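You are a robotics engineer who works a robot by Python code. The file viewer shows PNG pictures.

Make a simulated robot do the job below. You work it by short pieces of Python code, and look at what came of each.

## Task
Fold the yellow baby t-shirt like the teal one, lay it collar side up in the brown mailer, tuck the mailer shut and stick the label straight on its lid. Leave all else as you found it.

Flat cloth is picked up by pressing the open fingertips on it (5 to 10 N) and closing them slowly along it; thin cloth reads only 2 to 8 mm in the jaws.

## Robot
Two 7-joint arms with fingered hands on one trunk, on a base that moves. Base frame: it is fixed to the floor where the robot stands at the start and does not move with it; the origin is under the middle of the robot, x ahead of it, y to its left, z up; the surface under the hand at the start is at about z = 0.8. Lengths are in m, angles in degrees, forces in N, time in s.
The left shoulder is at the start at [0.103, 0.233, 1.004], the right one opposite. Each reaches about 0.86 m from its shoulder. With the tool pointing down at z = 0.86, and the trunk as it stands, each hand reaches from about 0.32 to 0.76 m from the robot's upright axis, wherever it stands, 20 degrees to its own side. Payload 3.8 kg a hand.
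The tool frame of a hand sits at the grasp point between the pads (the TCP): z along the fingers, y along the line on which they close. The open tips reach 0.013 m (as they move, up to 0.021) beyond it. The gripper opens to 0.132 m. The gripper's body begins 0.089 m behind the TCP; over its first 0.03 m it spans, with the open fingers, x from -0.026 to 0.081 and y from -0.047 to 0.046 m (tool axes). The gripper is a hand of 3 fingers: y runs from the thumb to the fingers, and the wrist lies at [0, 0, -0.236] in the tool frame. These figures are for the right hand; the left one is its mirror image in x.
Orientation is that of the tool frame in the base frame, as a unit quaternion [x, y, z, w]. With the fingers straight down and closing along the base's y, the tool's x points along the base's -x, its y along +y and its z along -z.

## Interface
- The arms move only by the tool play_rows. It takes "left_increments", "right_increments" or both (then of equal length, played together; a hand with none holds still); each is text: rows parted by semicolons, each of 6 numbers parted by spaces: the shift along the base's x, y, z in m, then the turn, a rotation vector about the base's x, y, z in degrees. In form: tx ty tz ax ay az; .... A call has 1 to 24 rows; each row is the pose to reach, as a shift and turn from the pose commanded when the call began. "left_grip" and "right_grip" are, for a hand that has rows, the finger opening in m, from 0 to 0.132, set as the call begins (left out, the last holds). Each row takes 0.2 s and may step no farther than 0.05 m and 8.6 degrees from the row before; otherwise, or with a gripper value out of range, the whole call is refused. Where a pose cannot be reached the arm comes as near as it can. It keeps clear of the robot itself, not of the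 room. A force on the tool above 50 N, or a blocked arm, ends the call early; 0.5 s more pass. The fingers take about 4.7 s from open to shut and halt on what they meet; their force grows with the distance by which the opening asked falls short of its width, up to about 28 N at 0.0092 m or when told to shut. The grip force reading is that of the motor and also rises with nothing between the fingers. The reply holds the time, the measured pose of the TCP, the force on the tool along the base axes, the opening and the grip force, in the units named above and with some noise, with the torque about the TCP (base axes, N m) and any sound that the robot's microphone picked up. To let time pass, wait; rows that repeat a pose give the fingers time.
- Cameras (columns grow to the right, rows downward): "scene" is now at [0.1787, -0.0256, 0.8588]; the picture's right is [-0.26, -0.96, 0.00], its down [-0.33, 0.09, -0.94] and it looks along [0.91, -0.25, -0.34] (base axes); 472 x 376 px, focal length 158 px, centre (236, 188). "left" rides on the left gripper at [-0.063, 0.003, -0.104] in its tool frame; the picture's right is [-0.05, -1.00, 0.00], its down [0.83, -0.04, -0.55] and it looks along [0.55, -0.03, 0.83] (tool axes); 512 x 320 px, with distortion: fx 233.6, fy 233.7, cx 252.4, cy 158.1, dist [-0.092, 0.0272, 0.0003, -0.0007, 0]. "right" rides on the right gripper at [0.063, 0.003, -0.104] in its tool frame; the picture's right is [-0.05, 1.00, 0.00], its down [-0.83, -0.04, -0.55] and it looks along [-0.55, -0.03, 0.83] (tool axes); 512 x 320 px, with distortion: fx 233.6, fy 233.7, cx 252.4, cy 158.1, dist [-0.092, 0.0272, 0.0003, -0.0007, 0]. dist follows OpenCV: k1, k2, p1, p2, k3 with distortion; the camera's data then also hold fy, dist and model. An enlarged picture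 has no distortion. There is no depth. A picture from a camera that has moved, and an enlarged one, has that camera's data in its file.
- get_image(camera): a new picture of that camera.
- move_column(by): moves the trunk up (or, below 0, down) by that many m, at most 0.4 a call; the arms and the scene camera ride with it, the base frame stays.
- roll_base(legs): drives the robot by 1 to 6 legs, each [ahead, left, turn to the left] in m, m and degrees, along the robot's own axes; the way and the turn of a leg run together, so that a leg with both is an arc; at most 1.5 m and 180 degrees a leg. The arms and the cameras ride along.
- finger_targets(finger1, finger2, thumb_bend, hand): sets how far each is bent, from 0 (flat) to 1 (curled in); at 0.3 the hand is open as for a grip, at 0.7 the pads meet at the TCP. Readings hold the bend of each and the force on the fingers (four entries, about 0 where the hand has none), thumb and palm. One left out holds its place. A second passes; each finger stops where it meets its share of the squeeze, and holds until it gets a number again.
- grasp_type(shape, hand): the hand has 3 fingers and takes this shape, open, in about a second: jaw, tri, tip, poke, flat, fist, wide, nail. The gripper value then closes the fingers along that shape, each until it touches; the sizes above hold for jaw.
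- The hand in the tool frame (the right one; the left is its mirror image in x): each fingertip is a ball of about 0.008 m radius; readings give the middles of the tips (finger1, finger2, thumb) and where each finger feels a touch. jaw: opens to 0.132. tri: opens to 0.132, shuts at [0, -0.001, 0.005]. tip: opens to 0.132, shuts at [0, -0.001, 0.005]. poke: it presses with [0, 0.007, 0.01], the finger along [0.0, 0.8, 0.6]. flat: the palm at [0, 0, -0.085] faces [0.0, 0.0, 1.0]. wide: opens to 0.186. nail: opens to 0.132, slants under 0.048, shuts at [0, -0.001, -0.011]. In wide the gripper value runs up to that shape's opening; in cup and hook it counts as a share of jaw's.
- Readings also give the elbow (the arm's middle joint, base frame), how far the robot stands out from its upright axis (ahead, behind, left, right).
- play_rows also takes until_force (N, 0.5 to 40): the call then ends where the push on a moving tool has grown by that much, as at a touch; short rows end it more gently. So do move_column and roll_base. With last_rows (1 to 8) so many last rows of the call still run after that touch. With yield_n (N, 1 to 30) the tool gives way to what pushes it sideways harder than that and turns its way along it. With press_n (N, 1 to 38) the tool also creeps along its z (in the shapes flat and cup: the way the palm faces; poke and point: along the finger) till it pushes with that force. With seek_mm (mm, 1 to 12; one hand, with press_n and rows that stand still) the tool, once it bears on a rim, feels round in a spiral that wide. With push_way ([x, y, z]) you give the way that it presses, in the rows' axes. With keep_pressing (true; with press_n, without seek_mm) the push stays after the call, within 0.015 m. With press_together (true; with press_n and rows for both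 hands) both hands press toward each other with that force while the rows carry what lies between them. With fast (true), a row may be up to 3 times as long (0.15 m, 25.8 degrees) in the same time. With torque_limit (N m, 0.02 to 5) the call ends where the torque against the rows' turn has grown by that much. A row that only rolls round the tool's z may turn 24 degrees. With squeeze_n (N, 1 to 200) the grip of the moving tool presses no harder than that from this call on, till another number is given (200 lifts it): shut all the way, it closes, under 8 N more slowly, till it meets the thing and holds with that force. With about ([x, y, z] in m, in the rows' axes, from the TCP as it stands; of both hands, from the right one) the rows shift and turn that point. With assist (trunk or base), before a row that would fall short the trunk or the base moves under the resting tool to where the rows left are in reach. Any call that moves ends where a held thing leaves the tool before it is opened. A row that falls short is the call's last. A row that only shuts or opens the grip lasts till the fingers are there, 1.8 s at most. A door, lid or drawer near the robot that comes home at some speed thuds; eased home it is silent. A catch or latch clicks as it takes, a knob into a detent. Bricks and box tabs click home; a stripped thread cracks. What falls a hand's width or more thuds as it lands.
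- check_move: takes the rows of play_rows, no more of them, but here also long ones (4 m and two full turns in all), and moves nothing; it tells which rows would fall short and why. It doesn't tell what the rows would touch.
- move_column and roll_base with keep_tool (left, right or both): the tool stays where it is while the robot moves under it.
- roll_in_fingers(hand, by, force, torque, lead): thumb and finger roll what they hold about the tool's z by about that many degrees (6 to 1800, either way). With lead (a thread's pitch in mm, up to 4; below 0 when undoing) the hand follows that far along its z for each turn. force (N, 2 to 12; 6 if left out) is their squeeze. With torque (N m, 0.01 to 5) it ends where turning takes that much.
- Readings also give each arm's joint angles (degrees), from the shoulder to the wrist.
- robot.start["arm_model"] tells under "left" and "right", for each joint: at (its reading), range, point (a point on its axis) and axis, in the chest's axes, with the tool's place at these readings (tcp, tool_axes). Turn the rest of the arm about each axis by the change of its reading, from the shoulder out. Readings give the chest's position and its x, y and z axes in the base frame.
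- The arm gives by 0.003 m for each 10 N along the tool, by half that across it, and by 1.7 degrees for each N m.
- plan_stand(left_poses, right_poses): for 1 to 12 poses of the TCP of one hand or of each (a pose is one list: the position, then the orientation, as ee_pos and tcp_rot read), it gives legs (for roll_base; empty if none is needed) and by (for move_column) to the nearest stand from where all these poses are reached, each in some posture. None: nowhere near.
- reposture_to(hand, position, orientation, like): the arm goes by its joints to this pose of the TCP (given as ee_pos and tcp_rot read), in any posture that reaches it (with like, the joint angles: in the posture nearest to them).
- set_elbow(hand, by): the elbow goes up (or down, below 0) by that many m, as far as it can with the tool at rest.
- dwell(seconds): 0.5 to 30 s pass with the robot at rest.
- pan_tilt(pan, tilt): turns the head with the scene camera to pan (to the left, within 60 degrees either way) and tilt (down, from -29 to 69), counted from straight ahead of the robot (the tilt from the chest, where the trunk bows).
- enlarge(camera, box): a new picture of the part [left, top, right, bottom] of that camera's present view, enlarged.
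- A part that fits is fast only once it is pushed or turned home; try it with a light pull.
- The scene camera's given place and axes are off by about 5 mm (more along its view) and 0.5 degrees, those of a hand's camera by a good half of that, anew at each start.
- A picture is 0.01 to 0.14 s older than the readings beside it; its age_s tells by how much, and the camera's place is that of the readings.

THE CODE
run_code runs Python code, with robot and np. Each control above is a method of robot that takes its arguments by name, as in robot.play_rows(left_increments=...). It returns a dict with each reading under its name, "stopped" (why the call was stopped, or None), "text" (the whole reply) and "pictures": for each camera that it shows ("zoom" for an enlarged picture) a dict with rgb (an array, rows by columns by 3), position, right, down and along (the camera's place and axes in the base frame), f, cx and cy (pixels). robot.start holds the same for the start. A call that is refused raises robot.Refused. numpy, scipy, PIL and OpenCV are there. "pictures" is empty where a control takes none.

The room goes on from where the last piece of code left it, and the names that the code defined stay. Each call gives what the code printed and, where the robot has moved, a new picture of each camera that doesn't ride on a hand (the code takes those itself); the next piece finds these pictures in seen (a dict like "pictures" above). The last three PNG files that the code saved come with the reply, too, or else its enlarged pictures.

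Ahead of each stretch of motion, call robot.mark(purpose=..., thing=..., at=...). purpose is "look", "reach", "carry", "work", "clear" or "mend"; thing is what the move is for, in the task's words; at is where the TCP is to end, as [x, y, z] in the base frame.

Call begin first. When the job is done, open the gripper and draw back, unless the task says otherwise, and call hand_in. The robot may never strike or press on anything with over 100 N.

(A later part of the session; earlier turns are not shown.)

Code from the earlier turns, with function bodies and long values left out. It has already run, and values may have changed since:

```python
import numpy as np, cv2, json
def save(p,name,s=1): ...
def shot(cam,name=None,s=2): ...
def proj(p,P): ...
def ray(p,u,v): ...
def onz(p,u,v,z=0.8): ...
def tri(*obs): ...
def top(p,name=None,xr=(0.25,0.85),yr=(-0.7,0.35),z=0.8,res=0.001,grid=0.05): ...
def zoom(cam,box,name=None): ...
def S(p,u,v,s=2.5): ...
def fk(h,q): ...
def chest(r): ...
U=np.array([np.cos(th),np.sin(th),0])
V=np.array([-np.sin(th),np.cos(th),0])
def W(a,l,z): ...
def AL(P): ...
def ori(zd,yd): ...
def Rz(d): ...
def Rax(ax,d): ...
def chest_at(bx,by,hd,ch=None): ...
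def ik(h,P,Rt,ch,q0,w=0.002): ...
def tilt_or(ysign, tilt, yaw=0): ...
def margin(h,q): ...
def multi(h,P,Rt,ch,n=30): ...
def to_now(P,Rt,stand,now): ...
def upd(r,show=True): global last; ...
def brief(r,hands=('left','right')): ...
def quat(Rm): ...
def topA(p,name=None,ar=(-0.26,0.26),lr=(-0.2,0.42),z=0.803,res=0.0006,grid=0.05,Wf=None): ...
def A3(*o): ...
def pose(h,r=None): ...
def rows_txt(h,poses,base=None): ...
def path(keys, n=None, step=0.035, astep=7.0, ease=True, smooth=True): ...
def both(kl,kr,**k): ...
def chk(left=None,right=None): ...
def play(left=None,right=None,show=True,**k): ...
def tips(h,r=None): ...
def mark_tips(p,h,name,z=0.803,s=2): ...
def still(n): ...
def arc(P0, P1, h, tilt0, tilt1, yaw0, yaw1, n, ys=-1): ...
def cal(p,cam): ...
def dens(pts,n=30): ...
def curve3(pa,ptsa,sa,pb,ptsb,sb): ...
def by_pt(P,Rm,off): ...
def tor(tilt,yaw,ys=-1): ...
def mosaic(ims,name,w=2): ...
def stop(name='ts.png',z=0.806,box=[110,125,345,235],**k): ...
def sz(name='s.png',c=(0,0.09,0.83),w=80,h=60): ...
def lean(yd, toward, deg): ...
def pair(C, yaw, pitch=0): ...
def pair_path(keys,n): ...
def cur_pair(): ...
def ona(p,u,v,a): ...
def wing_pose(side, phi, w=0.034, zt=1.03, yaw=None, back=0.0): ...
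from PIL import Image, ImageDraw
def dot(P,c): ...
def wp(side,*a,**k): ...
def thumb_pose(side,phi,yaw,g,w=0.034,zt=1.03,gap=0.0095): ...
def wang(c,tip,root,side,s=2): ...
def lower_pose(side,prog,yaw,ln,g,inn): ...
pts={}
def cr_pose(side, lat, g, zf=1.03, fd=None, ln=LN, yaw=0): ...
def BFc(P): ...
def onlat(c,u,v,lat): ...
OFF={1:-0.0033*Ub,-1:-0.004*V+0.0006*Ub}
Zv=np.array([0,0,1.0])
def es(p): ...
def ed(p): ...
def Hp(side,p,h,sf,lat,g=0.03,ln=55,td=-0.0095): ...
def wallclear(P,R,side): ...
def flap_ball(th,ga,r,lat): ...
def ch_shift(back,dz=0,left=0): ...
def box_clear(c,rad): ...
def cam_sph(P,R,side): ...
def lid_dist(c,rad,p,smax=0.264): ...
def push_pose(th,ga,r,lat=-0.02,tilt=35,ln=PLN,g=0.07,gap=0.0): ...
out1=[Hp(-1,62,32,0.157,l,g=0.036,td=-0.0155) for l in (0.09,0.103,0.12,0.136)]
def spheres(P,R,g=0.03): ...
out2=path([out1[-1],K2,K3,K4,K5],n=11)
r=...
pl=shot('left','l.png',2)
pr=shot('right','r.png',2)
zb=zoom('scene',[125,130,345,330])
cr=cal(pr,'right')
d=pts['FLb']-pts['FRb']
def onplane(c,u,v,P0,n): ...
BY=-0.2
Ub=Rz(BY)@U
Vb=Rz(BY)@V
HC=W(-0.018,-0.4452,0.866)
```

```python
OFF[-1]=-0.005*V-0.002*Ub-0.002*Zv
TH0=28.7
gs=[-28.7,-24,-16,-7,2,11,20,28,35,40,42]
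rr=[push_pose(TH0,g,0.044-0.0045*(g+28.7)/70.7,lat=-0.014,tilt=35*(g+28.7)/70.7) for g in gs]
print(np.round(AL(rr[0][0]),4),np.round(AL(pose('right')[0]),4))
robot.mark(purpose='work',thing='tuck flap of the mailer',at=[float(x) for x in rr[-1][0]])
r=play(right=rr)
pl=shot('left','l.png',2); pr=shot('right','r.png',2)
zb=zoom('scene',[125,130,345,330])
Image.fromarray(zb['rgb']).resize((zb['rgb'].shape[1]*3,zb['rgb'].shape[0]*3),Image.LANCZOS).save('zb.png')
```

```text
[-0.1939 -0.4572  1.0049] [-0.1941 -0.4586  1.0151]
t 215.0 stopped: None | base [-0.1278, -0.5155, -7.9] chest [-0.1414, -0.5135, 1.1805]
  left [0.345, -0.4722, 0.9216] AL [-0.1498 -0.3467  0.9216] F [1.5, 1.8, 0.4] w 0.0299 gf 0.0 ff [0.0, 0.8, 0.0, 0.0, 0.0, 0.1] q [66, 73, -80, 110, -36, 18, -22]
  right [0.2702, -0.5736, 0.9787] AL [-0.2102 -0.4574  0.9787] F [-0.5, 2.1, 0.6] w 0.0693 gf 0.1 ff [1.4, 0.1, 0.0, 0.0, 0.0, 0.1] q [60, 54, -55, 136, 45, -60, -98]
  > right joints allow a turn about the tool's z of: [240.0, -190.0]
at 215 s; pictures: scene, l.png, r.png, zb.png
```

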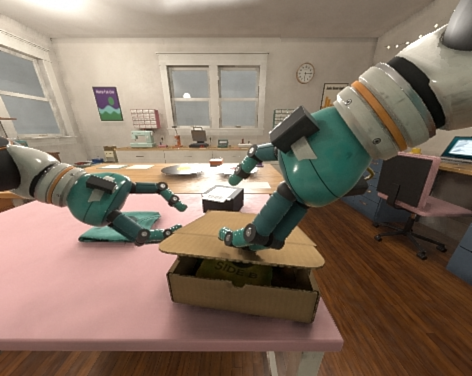

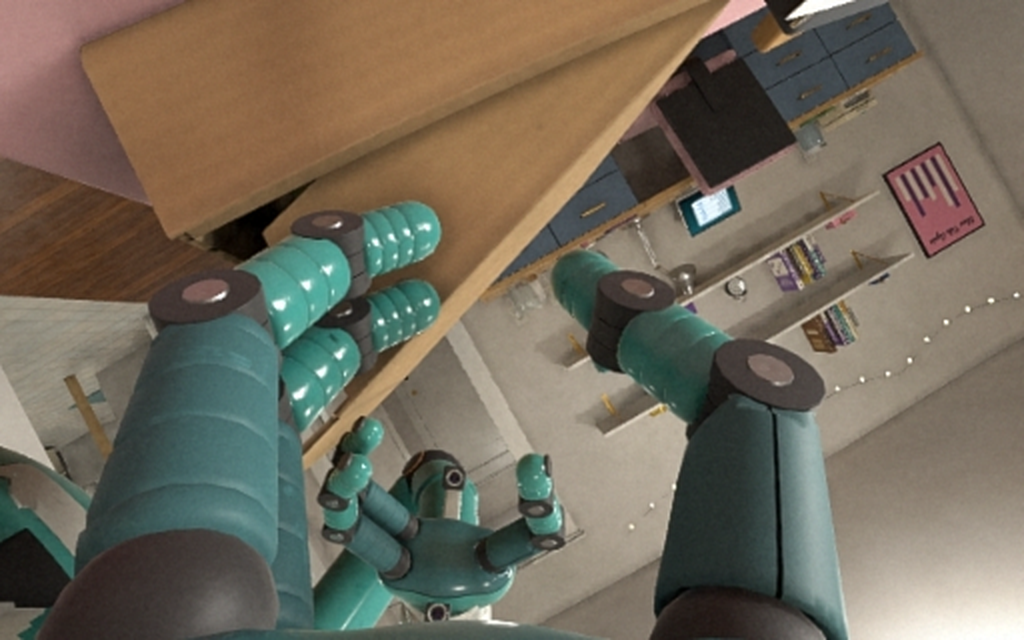

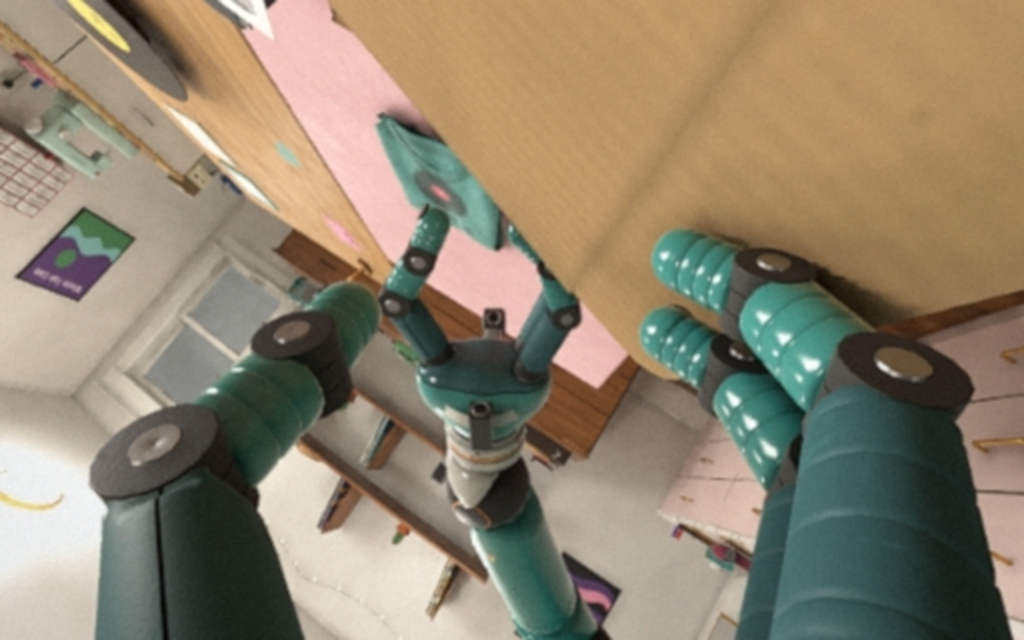

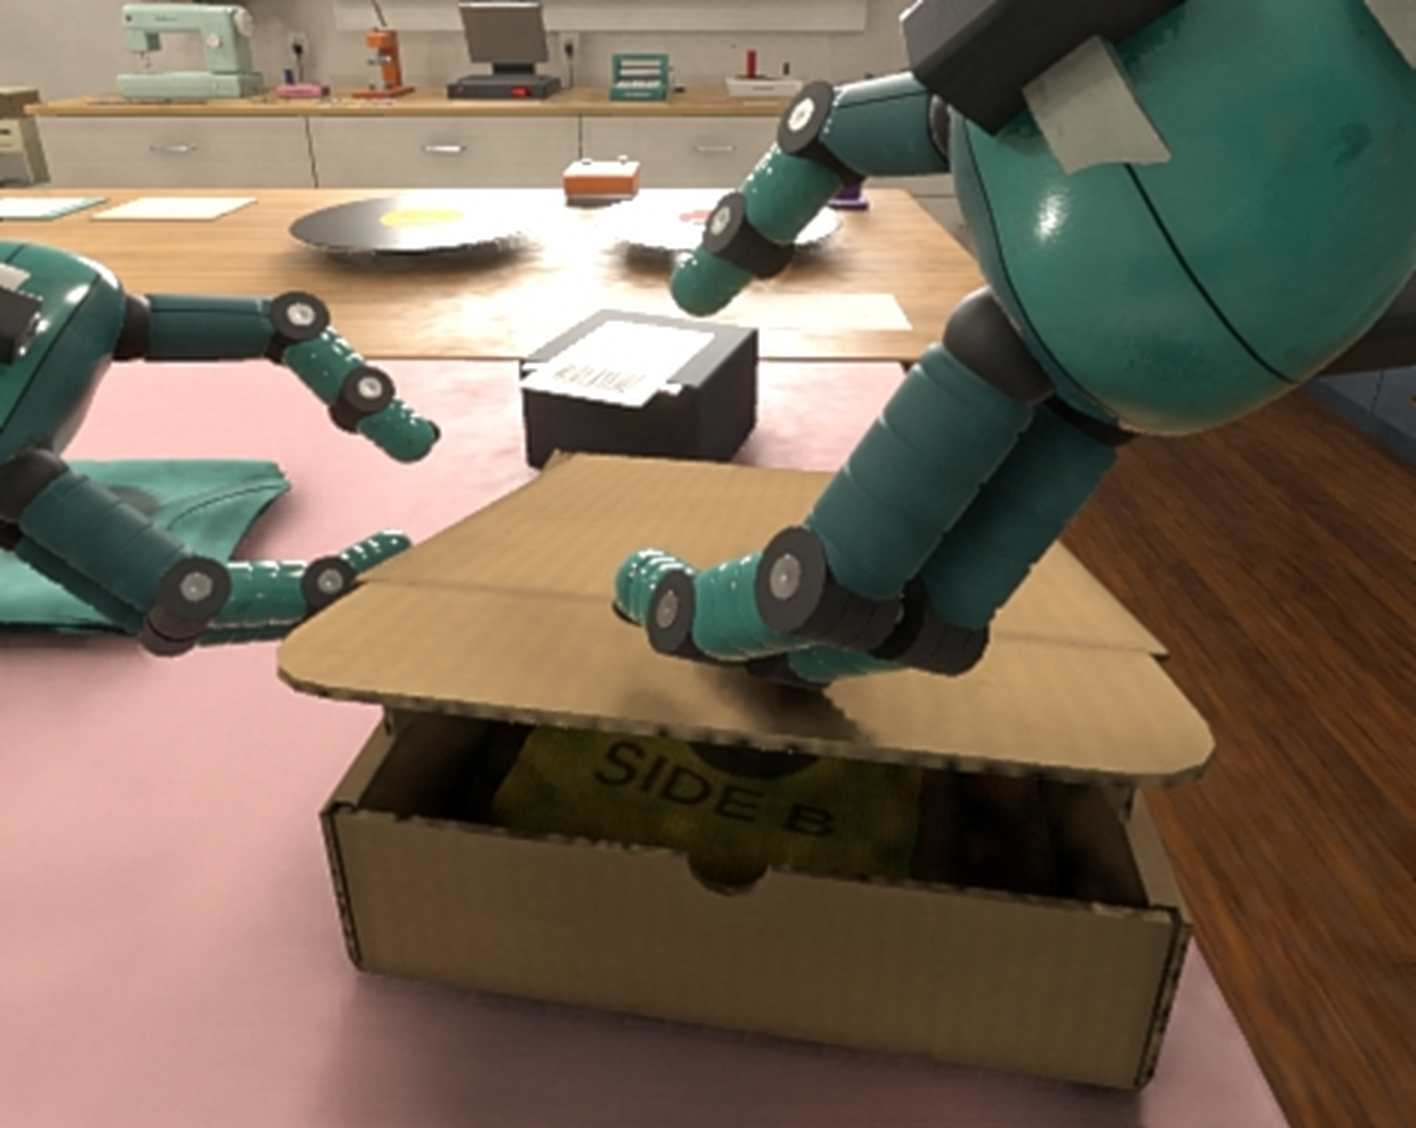

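```python
cr=cal(pr,'right'); cl=cal(pl,'left')
for nm,(u,v,zz) in dict(FLb=(353,962,0.80),FRb=(1149,1085,0.80),FLt=(321,813,0.864),FRt=(1191,927,0.864),notch=(729,858,0.864),BLt=(554,452,0.865),e1=(1283,1125,0.80),e2=(1180,870,0.80),e3=(903,363,0.80)).items():
    pts[nm]=AL(onz(zb,u/3,v/3,zz)); print(nm,np.round(pts[nm],4))
d=pts['FLt']-pts['FRt']; print('yaw',np.degrees(np.arctan2(-d[0],d[1])),np.linalg.norm(d))
d=pts['FLb']-pts['FRb']; print('yaw',np.degrees(np.arctan2(-d[0],d[1])),np.linalg.norm(d))
d=pts['BLt']-pts['FLt']; print('yaw',np.degrees(np.arctan2(d[1],d[0])),np.linalg.norm(d))
ps=shot('scene'); print('near edge',[np.round(AL(onz(ps,u,v,0.80)),3) for u,v in ((100,338),(340,338))])
print('left tips',[np.round(AL(np.array(t)),4) for t in tips('left')]); print('right tips',[np.round(AL(np.array(t)),4) for t in tips('right')])
```

```text
FLb [-0.217  -0.3429  0.8   ]
FRb [-0.2501 -0.5725  0.8   ]
FLt [-0.2197 -0.3438  0.864 ]
FRt [-0.2524 -0.571   0.864 ]
notch [-0.2337 -0.4578  0.864 ]
BLt [-0.0086 -0.3736  0.865 ]
e1 [-0.2593 -0.6035  0.8   ]
e2 [-0.186  -0.6123  0.8   ]
e3 [ 0.2666 -0.6083  0.8   ]
yaw -8.191404696509023 0.22948899664620928
yaw -8.203036882441328 0.23195316813823308
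yaw -8.026573719423196 0.21318897533873218
near edge [array([-0.27, -0.26,  0.8 ]), array([-0.269, -0.602,  0.8  ])]
left tips [array([-0.1628, -0.3431,  0.8985]), array([-0.1742, -0.3566,  0.916 ]), array([-0.1286, -0.3511,  0.9324])]
right tips [array([-0.2386, -0.4638,  0.945 ]), array([-0.2472, -0.4447,  0.9558]), array([-0.1718, -0.4554,  1.0006])]
at 215 s; pictures: none, as the robot has not moved
```

```python
BY=-8.15; Ub=Rz(BY)@U; Vb=Rz(BY)@V
HC=W(-0.236,-0.4574,0.866)+0.2125*Ub
print(AL(HC))
RB=Rz(BY)@lean(-U,-V,5)
def brace_pose(s,h,lat=0.0,off=np.zeros(3)):
    F=HC-s*Ub+lat*Vb+(0.0095+h)*Zv+off
    return F-RB@np.array([0,0.009,0.005]),RB
P0,R0=pose('left')
from scipy.spatial.transform import Rotation as Rot, Slerp
def mixR(A,B,t): return Slerp([0,1],Rot.from_matrix(np.array([A,B])))(t).as_matrix()
keys=[(P0,R0),(P0+0.018*V+0.012*Zv,mixR(R0,RB,0.04)),(W(-0.115,-0.345,0.972),mixR(R0,RB,0.35)),(W(-0.055,-0.43,0.955),mixR(R0,RB,0.8)),brace_pose(0.012,0.028)]
rl=path(keys,n=14)
for P,R in rl:
    sp=spheres(P,R,0.02)
    print(np.round(AL(P),3),round(min(lid_dist(c,r_,75,smax=0.264) for c,r_ in sp),3),round(min(box_clear(c,r_) for c,r_ in sp+cam_sph(P,R,1)),3),round(min(np.linalg.norm(c-np.array(tips('right')[2])) for c,r_ in sp+[(P-0.1*R[:,2],0)]),3))
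t=chk(rl+[brace_pose(0.012,0)],None)
```

```text
[-0.0256 -0.4875  0.866 ]
[-0.15  -0.33   0.931] 0.019 0.042 0.136
[-0.146 -0.329  0.942] 0.027 0.053 0.132
[-0.138 -0.332  0.954] 0.038 0.065 0.124
[-0.128 -0.337  0.966] 0.048 0.076 0.117
[-0.116 -0.344  0.972] 0.053 0.081 0.112
[-0.105 -0.354  0.971] 0.053 0.081 0.108
[-0.093 -0.369  0.969] 0.052 0.079 0.099
[-0.08  -0.388  0.966] 0.053 0.077 0.087
[-0.067 -0.408  0.961] 0.053 0.074 0.073
[-0.057 -0.427  0.956] 0.053 0.07 0.067
[-0.048 -0.443  0.948] 0.05 0.063 0.069
[-0.04  -0.459  0.936] 0.041 0.052 0.078
[-0.034 -0.474  0.922] 0.03 0.039 0.091
[-0.029 -0.487  0.908] 0.02 0.026 0.105
every row is in reach
left fingertips at the last pose, as now bent (base frame): [[0.427, -0.611, 0.874], [0.42, -0.634, 0.877], [0.469, -0.635, 0.877]]
at 215 s; pictures: scene
```

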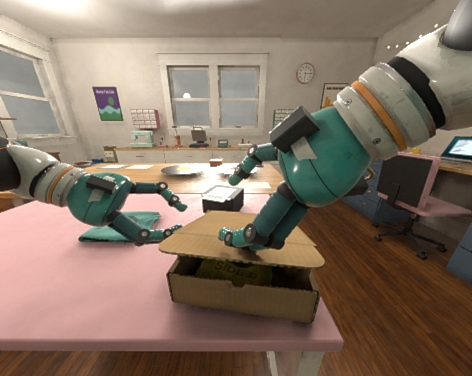

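```python
robot.mark(purpose='reach',thing='brown mailer',at=[float(x) for x in rl[-1][0]])
r=play(left=rl,left_grip=0.003)
pl=shot('left','l.png',2); pr=shot('right','r.png',2)
zb=zoom('scene',[125,130,345,330])
Image.fromarray(zb['rgb']).resize((zb['rgb'].shape[1]*3,zb['rgb'].shape[0]*3),Image.LANCZOS).save('zb.png')
```

```text
t 218.3 stopped: None | base [-0.1278, -0.5155, -7.9] chest [-0.1409, -0.5139, 1.1799]
  left [0.4454, -0.6276, 0.9083] AL [-0.0293 -0.4871  0.9083] F [1.2, 1.1, 0.5] w 0.0032 gf 0.1 ff [0.0, 0.0, 0.0, 0.1, 0.0, 0.0] q [107, 10, -116, 33, -44, 71, 27]
  right [0.2711, -0.5742, 0.9791] AL [-0.2092 -0.4578  0.9791] F [-0.1, 2.3, -0.4] w 0.0693 gf 0.1 ff [0.3, 0.0, 0.0, 0.1, 0.1, 0.0] q [60, 54, -54, 136, 45, -60, -98]
  > left joints allow a turn about the tool's z of: [200.0, -150.0]
at 218 s; pictures: scene, l.png, r.png, zb.png
```

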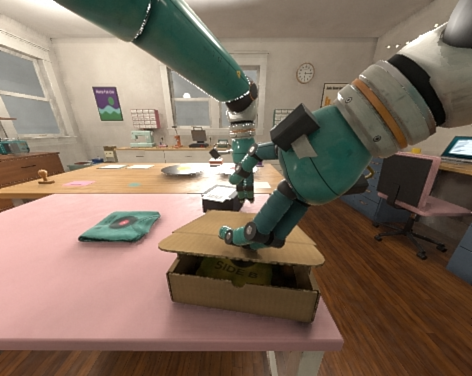

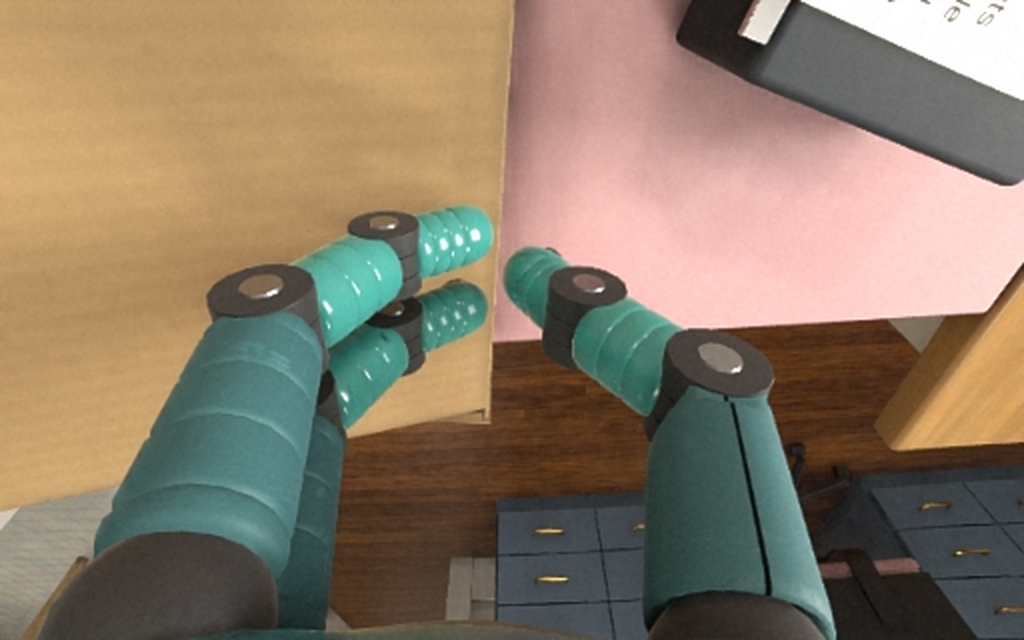

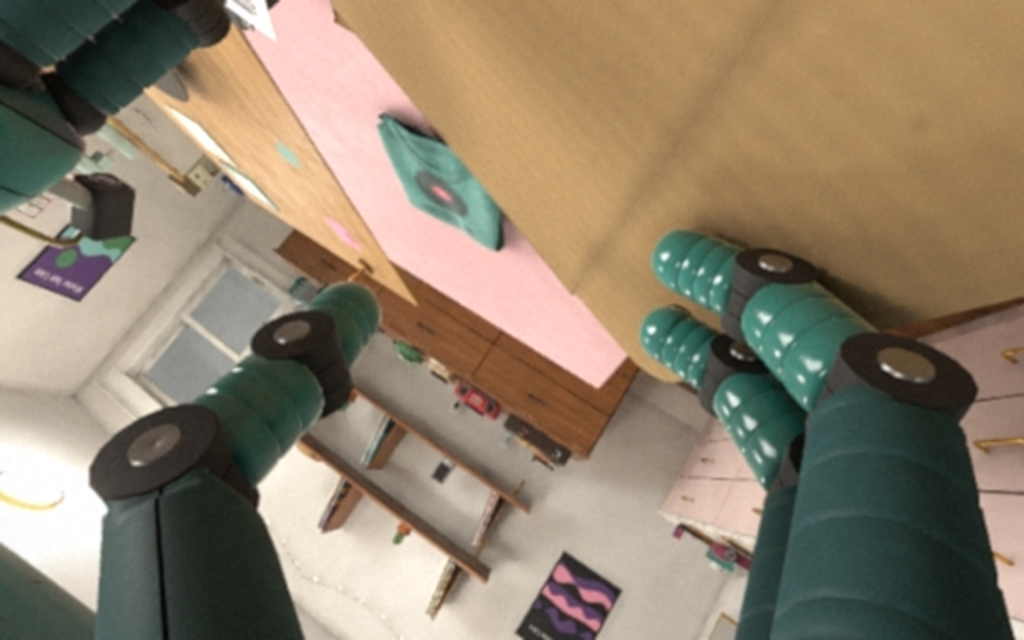

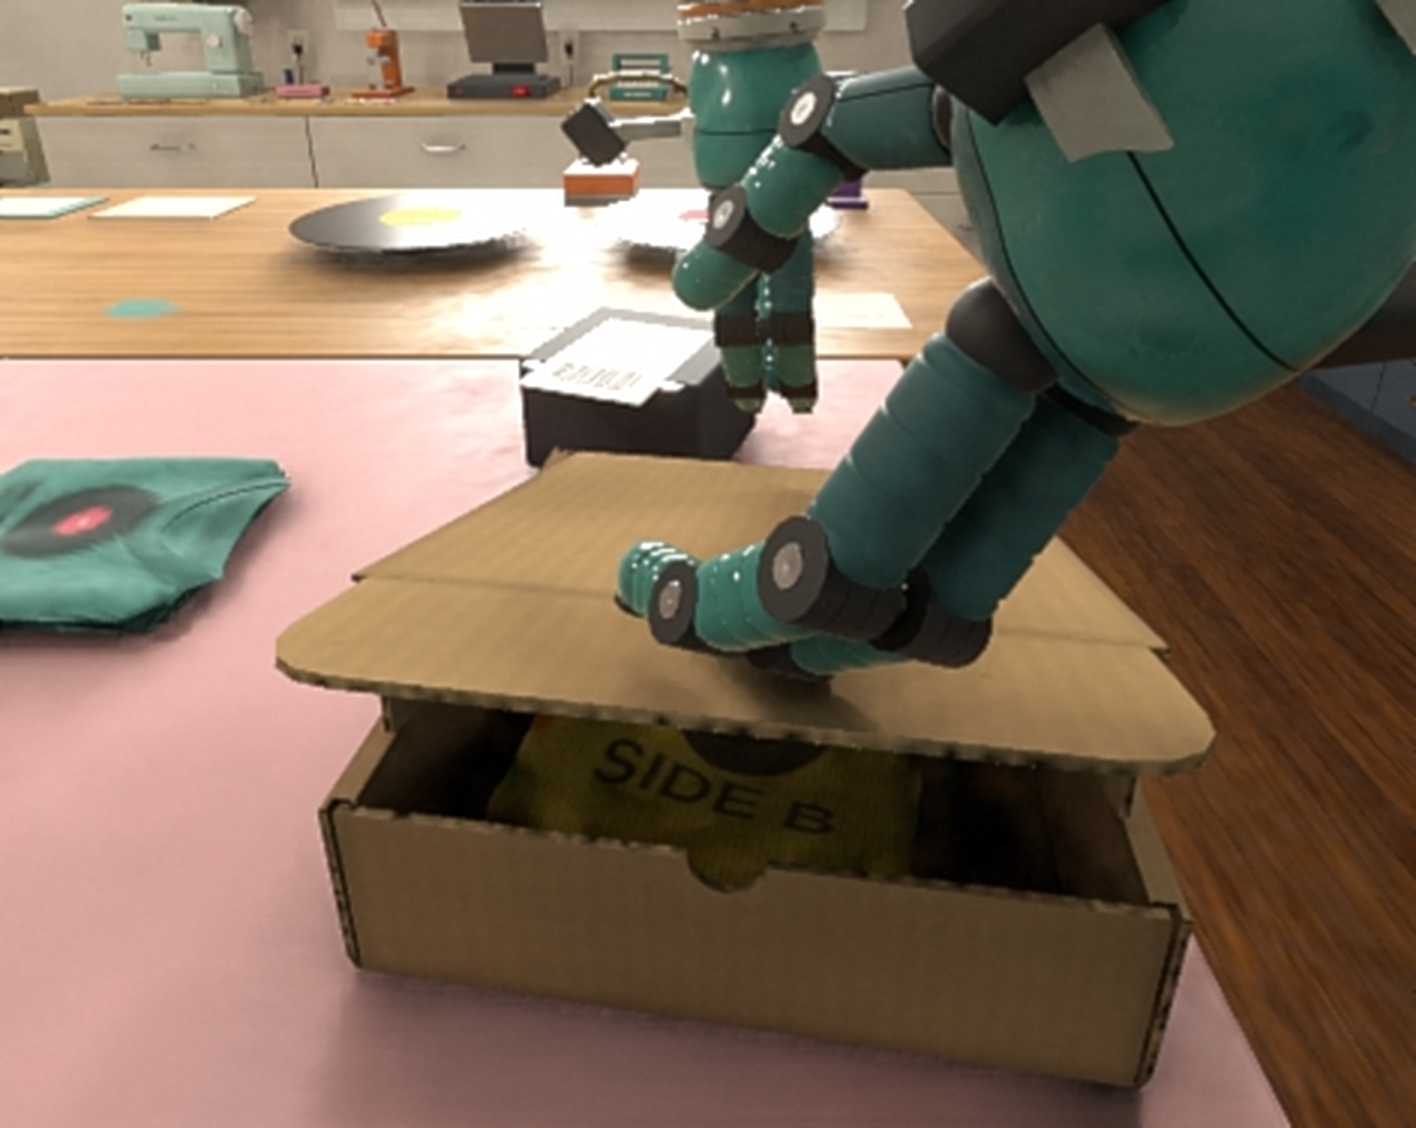

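```python
cr=cal(pr,'right'); cl=cal(pl,'left')
print('back edge (L cam)',[np.round(BFc(onz(cl,u/2,v/2,0.867)),4) for u,v in ((514,5),(503,180),(491,400),(490,423))])
print('left tips',[np.round(BFc(np.array(t)),4) for t in tips('left')])
print('right tips',[np.round(BFc(np.array(t)),4) for t in tips('right')])
print('lid corner L',np.round(BFc(W(*A3(S(zb,353,577,3),S(cr,575,295,2))[0])),4),A3(S(zb,353,577,3),S(cr,575,295,2)))
for nm,(u,v),la in (('cL',(353,577),0.1025),('cR',(1168,652),-0.1025)):
    b=BFc(onlat(zb,u/3,v/3,la)); print(nm,np.round(b,4),np.hypot(b[0],b[2]-0.8675),np.degrees(np.arctan2(b[2]-0.8675,b[0])))
for th in (13,14,15,16):
    p=90-th
    print(th,[np.round(proj(zb,HC+0.2085*es(p)-0.0015*ed(p)+s*0.1025*Vb)[0]*3) for s in (1,-1)],
      [(round(float((onplane(cr,u/2,v/2,HC-0.0015*ed(p),ed(p))-HC)@es(p)),4),round(float((onplane(cr,u/2,v/2,HC-0.0015*ed(p),ed(p))-HC)@Vb),3)) for u,v in ((575,295),(660,160),(760,25))])
```

```text
back edge (L cam) [array([0.0026, 0.0594, 0.867 ]), array([0.003 , 0.0111, 0.867 ]), array([ 0.003 , -0.0933,  0.867 ]), array([ 0.0029, -0.11  ,  0.867 ])]
left tips [array([0.0135, 0.0114, 0.9027]), array([ 0.0143, -0.0124,  0.9044]), array([-0.0075, -0.0003,  0.9048])]
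right tips [array([ 0.2132, -0.007 ,  0.9454]), array([0.2244, 0.0106, 0.9562]), array([0.1482, 0.0108, 1.001 ])]
lid corner L [0.1987 0.1025 0.9301] (array([-0.2078, -0.3579,  0.9301]), [0.0025, 0.0025])
cL [0.1985 0.1025 0.9326] 0.20886561696000666 18.148966457402977
cR [ 0.1983 -0.1025  0.9324] 0.20867761671750834 18.122589140768703
13 [array([354., 644.]), array([1161.,  727.])] [(0.2068, 0.139), (0.203, 0.005), (0.2043, -0.046)]
14 [array([354., 631.]), array([1162.,  712.])] [(0.2074, 0.129), (0.2037, 0.001), (0.205, -0.048)]
15 [array([354., 618.]), array([1164.,  697.])] [(0.2081, 0.119), (0.2045, -0.004), (0.2058, -0.051)]
16 [array([354., 605.]), array([1165.,  683.])] [(0.2089, 0.11), (0.2054, -0.008), (0.2066, -0.053)]
at 218 s; pictures: none, as the robot has not moved
```

```python
P0,R0=pose('left')
P1=P0-0.002*Ub+np.array([0,0,0.8865-P0[2]])
robot.mark(purpose='work',thing='brown mailer',at=[float(x) for x in P1-0.005*Zv])
r=play(left=[(P0+(P1-P0)*t,R0) for t in (0.35,0.75,1.0)])
r=robot.play_rows(left_increments=still(6),press_n=16,keep_pressing=True); upd(r)
print(r['text'][-500:])
pl=shot('left','l.png',2); pr=shot('right','r.png',2)
zb=zoom('scene',[125,130,345,330])
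Image.fromarray(zb['rgb']).resize((zb['rgb'].shape[1]*3,zb['rgb'].shape[0]*3),Image.LANCZOS).save('zb.png')
```

```text
t 220.1 stopped: None | base [-0.1278, -0.5155, -7.9] chest [-0.1409, -0.5138, 1.1799]
  left [0.4432, -0.628, 0.8866] AL [-0.0314 -0.4878  0.8866] F [1.4, 0.6, 0.5] w 0.0032 gf 0.1 ff [0.1, 0.0, 0.0, 0.1, 0.0, 0.0] q [106, 9, -116, 33, -45, 68, 28]
  right [0.2712, -0.5742, 0.9787] AL [-0.2091 -0.4578  0.9787] F [0.2, 2.6, -0.2] w 0.0693 gf 0.2 ff [0.7, 0.0, 0.0, 0.0, 0.0, 0.0] q [60, 54, -54, 136, 45, -60, -98]
  > left joints allow a turn about the tool's z of: [200.0, -150.0]
t 221.8 stopped: None | base [-0.1278, -0.5155, -7.9] chest [-0.1419, -0.5136, 1.1798]
  left [0.445, -0.6295, 0.8766] AL [-0.0294 -0.489   0.8766] F [1.5, 0.0, 16.2] w 0.0035 gf 0.0 ff [12.3, 2.7, 0.1, 0.0, 0.0, 0.1] q [104, 7, -116, 29, -45, 69, 26]
  right [0.2699, -0.574, 0.9782] AL [-0.2104 -0.4578  0.9782] F [-0.5, 2.4, -0.7] w 0.0693 gf 0.0 ff [0.2, 0.1, 0.0, 0.1, 0.1, 0.0] q [60, 54, -55, 136, 45, -60, -98]
  > left joints allow a turn about the tool's z of: [200.0, -150.0]
.0436, 0.0057], [0.0005, -0.044, 0.0045]]
right_joint angles: [59.9, 53.9, -54.6, 135.6, 45.2, -60.2, -97.9]
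right_elbow: [0.068, -0.9881, 1.0841]
left joints allow a turn about the tool's z of: [200.0, -150.0]
trunk travel left (down, up): [-0.477, 0.004]
robot x, y, heading: [-0.1278, -0.5155, -7.9]
stands out: [0.64, 0.28, 0.31, 0.51]
chest position: [-0.1419, -0.5136, 1.1798]
chest axes: [[0.9804, -0.1341, -0.1444], [0.1355, 0.9908, 0.0], [0.143, -0.0196, 0.9895]]
head pan, tilt: [0.0, 20.1]
at 222 s; pictures: scene, l.png, r.png, zb.png
```

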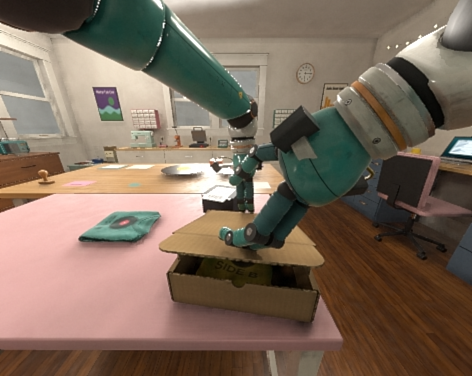

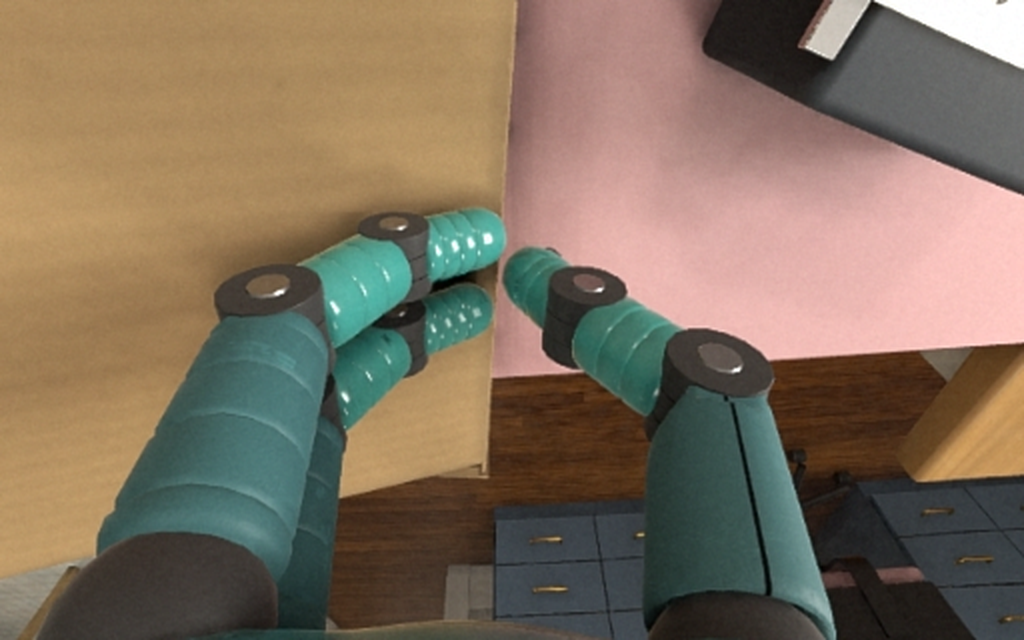

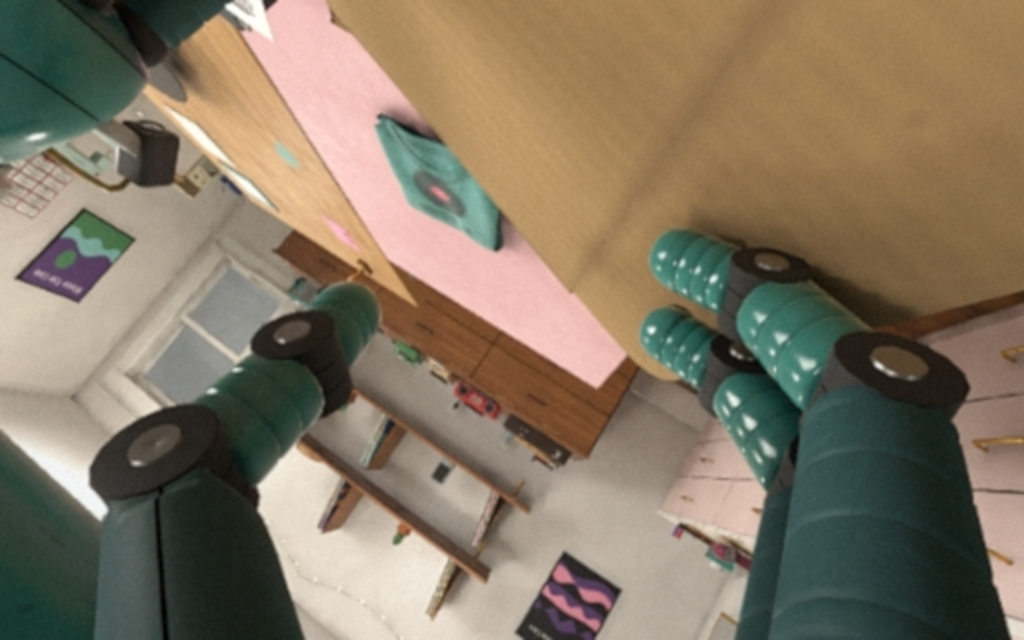

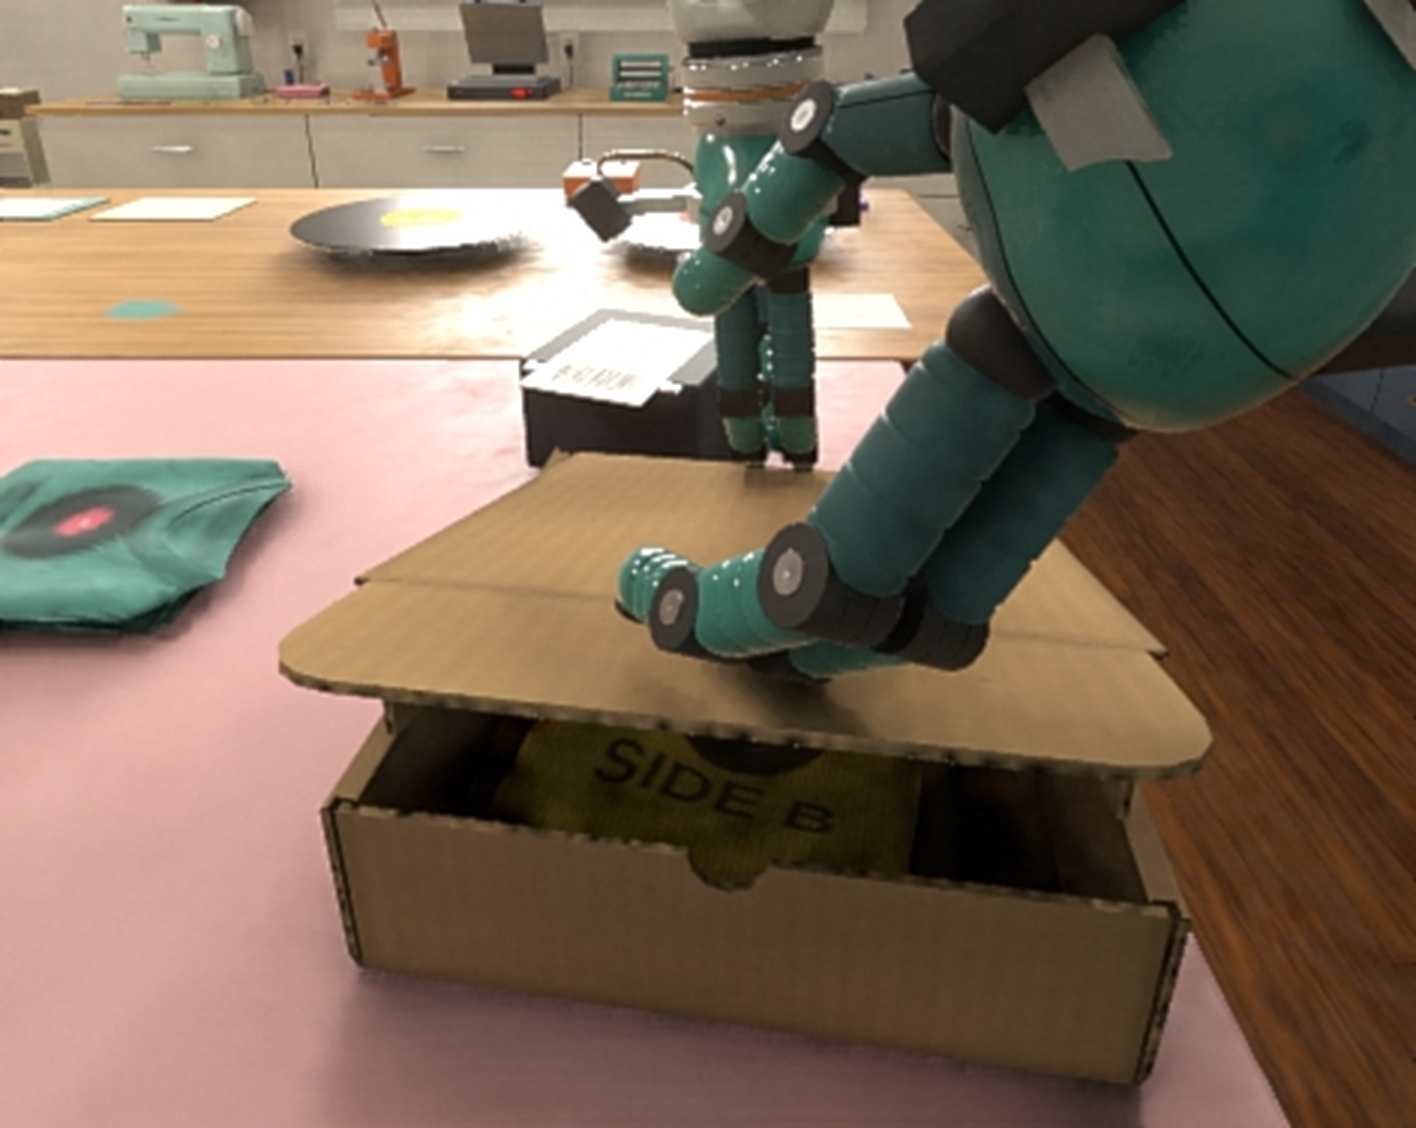

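```python
OFF[-1]=-0.005*V-0.002*Zv
def tl(g): return float(np.interp(g,[-18,0,30,60,100],[10,10,22,35,35]))
def rf(g): return 0.046-0.008*np.radians(max(g,0)-(tl(g)-10))
def pp(th,g,dr=0.0,gap=0.0): return push_pose(th,g,rf(g)+dr,lat=-0.004,tilt=tl(g),gap=gap)
P0,R0=pose('right')
a1=push_pose(18,-16,0.028,lat=-0.003,tilt=27,gap=0.006); a2=push_pose(18,-16,0.039,lat=-0.004,tilt=19,gap=0.005); a3=push_pose(18,-16,0.045,lat=-0.004,tilt=12,gap=0.002)
st1=[(15.5,-14),(12,-10),(8,-6),(4,-2),(1,2),(0,8),(0,16),(0.4,25),(1.0,34),(1.8,42),(2.4,47)]
rr=[a1,a2,a3]+[pp(*s) for s in st1]
for P,R in [(P0,R0)]+rr: print(np.round(AL(P),4))
st2=[(4,55),(6.5,62),(9.5,67),(13,71),(16,74),(18.5,79),(19.5,86),(19,95),(8.5,96)]
t=chk(None,rr+[pp(*s) for s in st2])
```

```text
[-0.2104 -0.4578  0.9782]
[-0.211  -0.4626  0.9807]
[-0.2182 -0.4626  0.9778]
[-0.222  -0.462   0.9719]
[-0.2261 -0.4614  0.9587]
[-0.2304 -0.4608  0.9433]
[-0.234  -0.4603  0.9259]
[-0.2364 -0.4599  0.9083]
[-0.2376 -0.4598  0.8947]
[-0.2386 -0.4596  0.8879]
[-0.2391 -0.4596  0.8838]
[-0.2389 -0.4596  0.8809]
[-0.2379 -0.4597  0.8791]
[-0.2365 -0.4599  0.8789]
[-0.2353 -0.4601  0.8793]
every row is in reach
right fingertips at the last pose, as now bent (base frame): [[0.244, -0.579, 0.858], [0.242, -0.558, 0.87], [0.311, -0.589, 0.915]]
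at 222 s; pictures: scene
```

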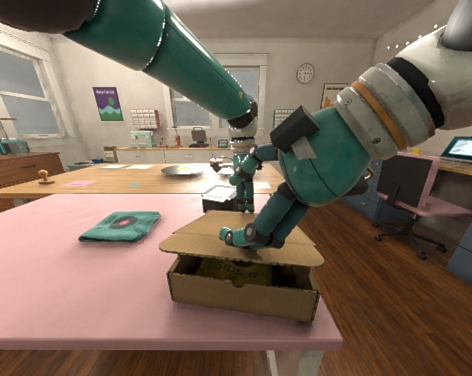

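```python
robot.mark(purpose='work',thing='tuck flap of the mailer',at=[float(x) for x in rr[-1][0]])
r=play(right=rr)
print(r['right_fingertips'])
pl=shot('left','l.png',2); pr=shot('right','r.png',2)
zb=zoom('scene',[135,170,345,340])
Image.fromarray(zb['rgb']).resize((zb['rgb'].shape[1]*3,zb['rgb'].shape[0]*3),Image.LANCZOS).save('zb.png')
```

```text
Traceback (most recent call last):
  File "code122", line 2, in <module>
    r=play(right=rr)
  File "code14", line 30, in play
    return upd(robot.play_rows(**k),show)
               ~~~~~~~~~~~~~~~^^^^^
Refused: row 1 steps farther than a row can; nothing moved
at 222 s; pictures: scene
```

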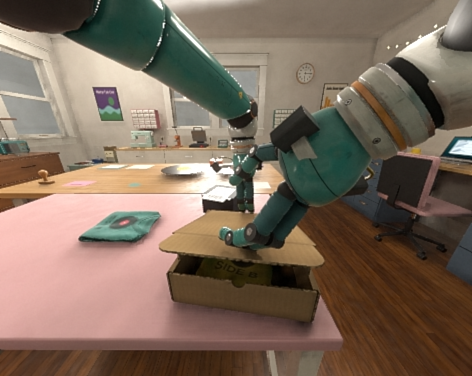

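```python
rr=path([(P0,R0),a2,a3],n=4,ease=False)+[pp(*s) for s in st1]
print([round(float(np.degrees(Rot.from_matrix(b[1]@a[1].T).magnitude())),1) for a,b in zip([(P0,R0)]+rr,rr)])
print([np.round(AL(p),3) for p,_ in rr[:4]])
robot.mark(purpose='work',thing='tuck flap of the mailer',at=[float(x) for x in rr[-1][0]])
r=play(right=rr)
print(r['right_fingertips'])
pl=shot('left','l.png',2); pr=shot('right','r.png',2)
zb=zoom('scene',[135,170,345,340])
Image.fromarray(zb['rgb']).resize((zb['rgb'].shape[1]*3,zb['rgb'].shape[0]*3),Image.LANCZOS).save('zb.png')
```

```text
[6.1, 6.1, 6.0, 6.1, 2.0, 0.0, 0.0, 0.0, 0.8, 2.4, 3.2, 3.6, 3.7, 3.5, 2.2]
[array([-0.213, -0.46 ,  0.978]), array([-0.216, -0.462,  0.978]), array([-0.219, -0.463,  0.978]), array([-0.222, -0.462,  0.972])]
t 225.3 stopped: None | base [-0.1278, -0.5155, -7.9] chest [-0.1418, -0.5138, 1.1798]
  left [0.4466, -0.6297, 0.8765] AL [-0.0278 -0.489   0.8765] F [6.4, -1.0, 15.0] w 0.0038 gf 0.1 ff [14.6, 0.0, 0.0, 0.0, 0.0, 0.0] q [104, 7, -116, 29, -45, 69, 26]
  right [0.2427, -0.5719, 0.8821] AL [-0.2377 -0.4594  0.8821] F [-4.9, 1.4, 4.8] w 0.0708 gf 0.0 ff [7.3, 0.0, 0.0, 0.0, 0.0, 0.1] q [48, 48, -62, 134, 28, -61, -90]
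  > right joints allow a turn about the tool's z of: [180.0, -190.0]
[[0.0124, 0.0465, 0.0047], [-0.0111, 0.0436, 0.0057], [0.0005, -0.044, 0.0045]]
at 225 s; pictures: scene, l.png, r.png, zb.png
```

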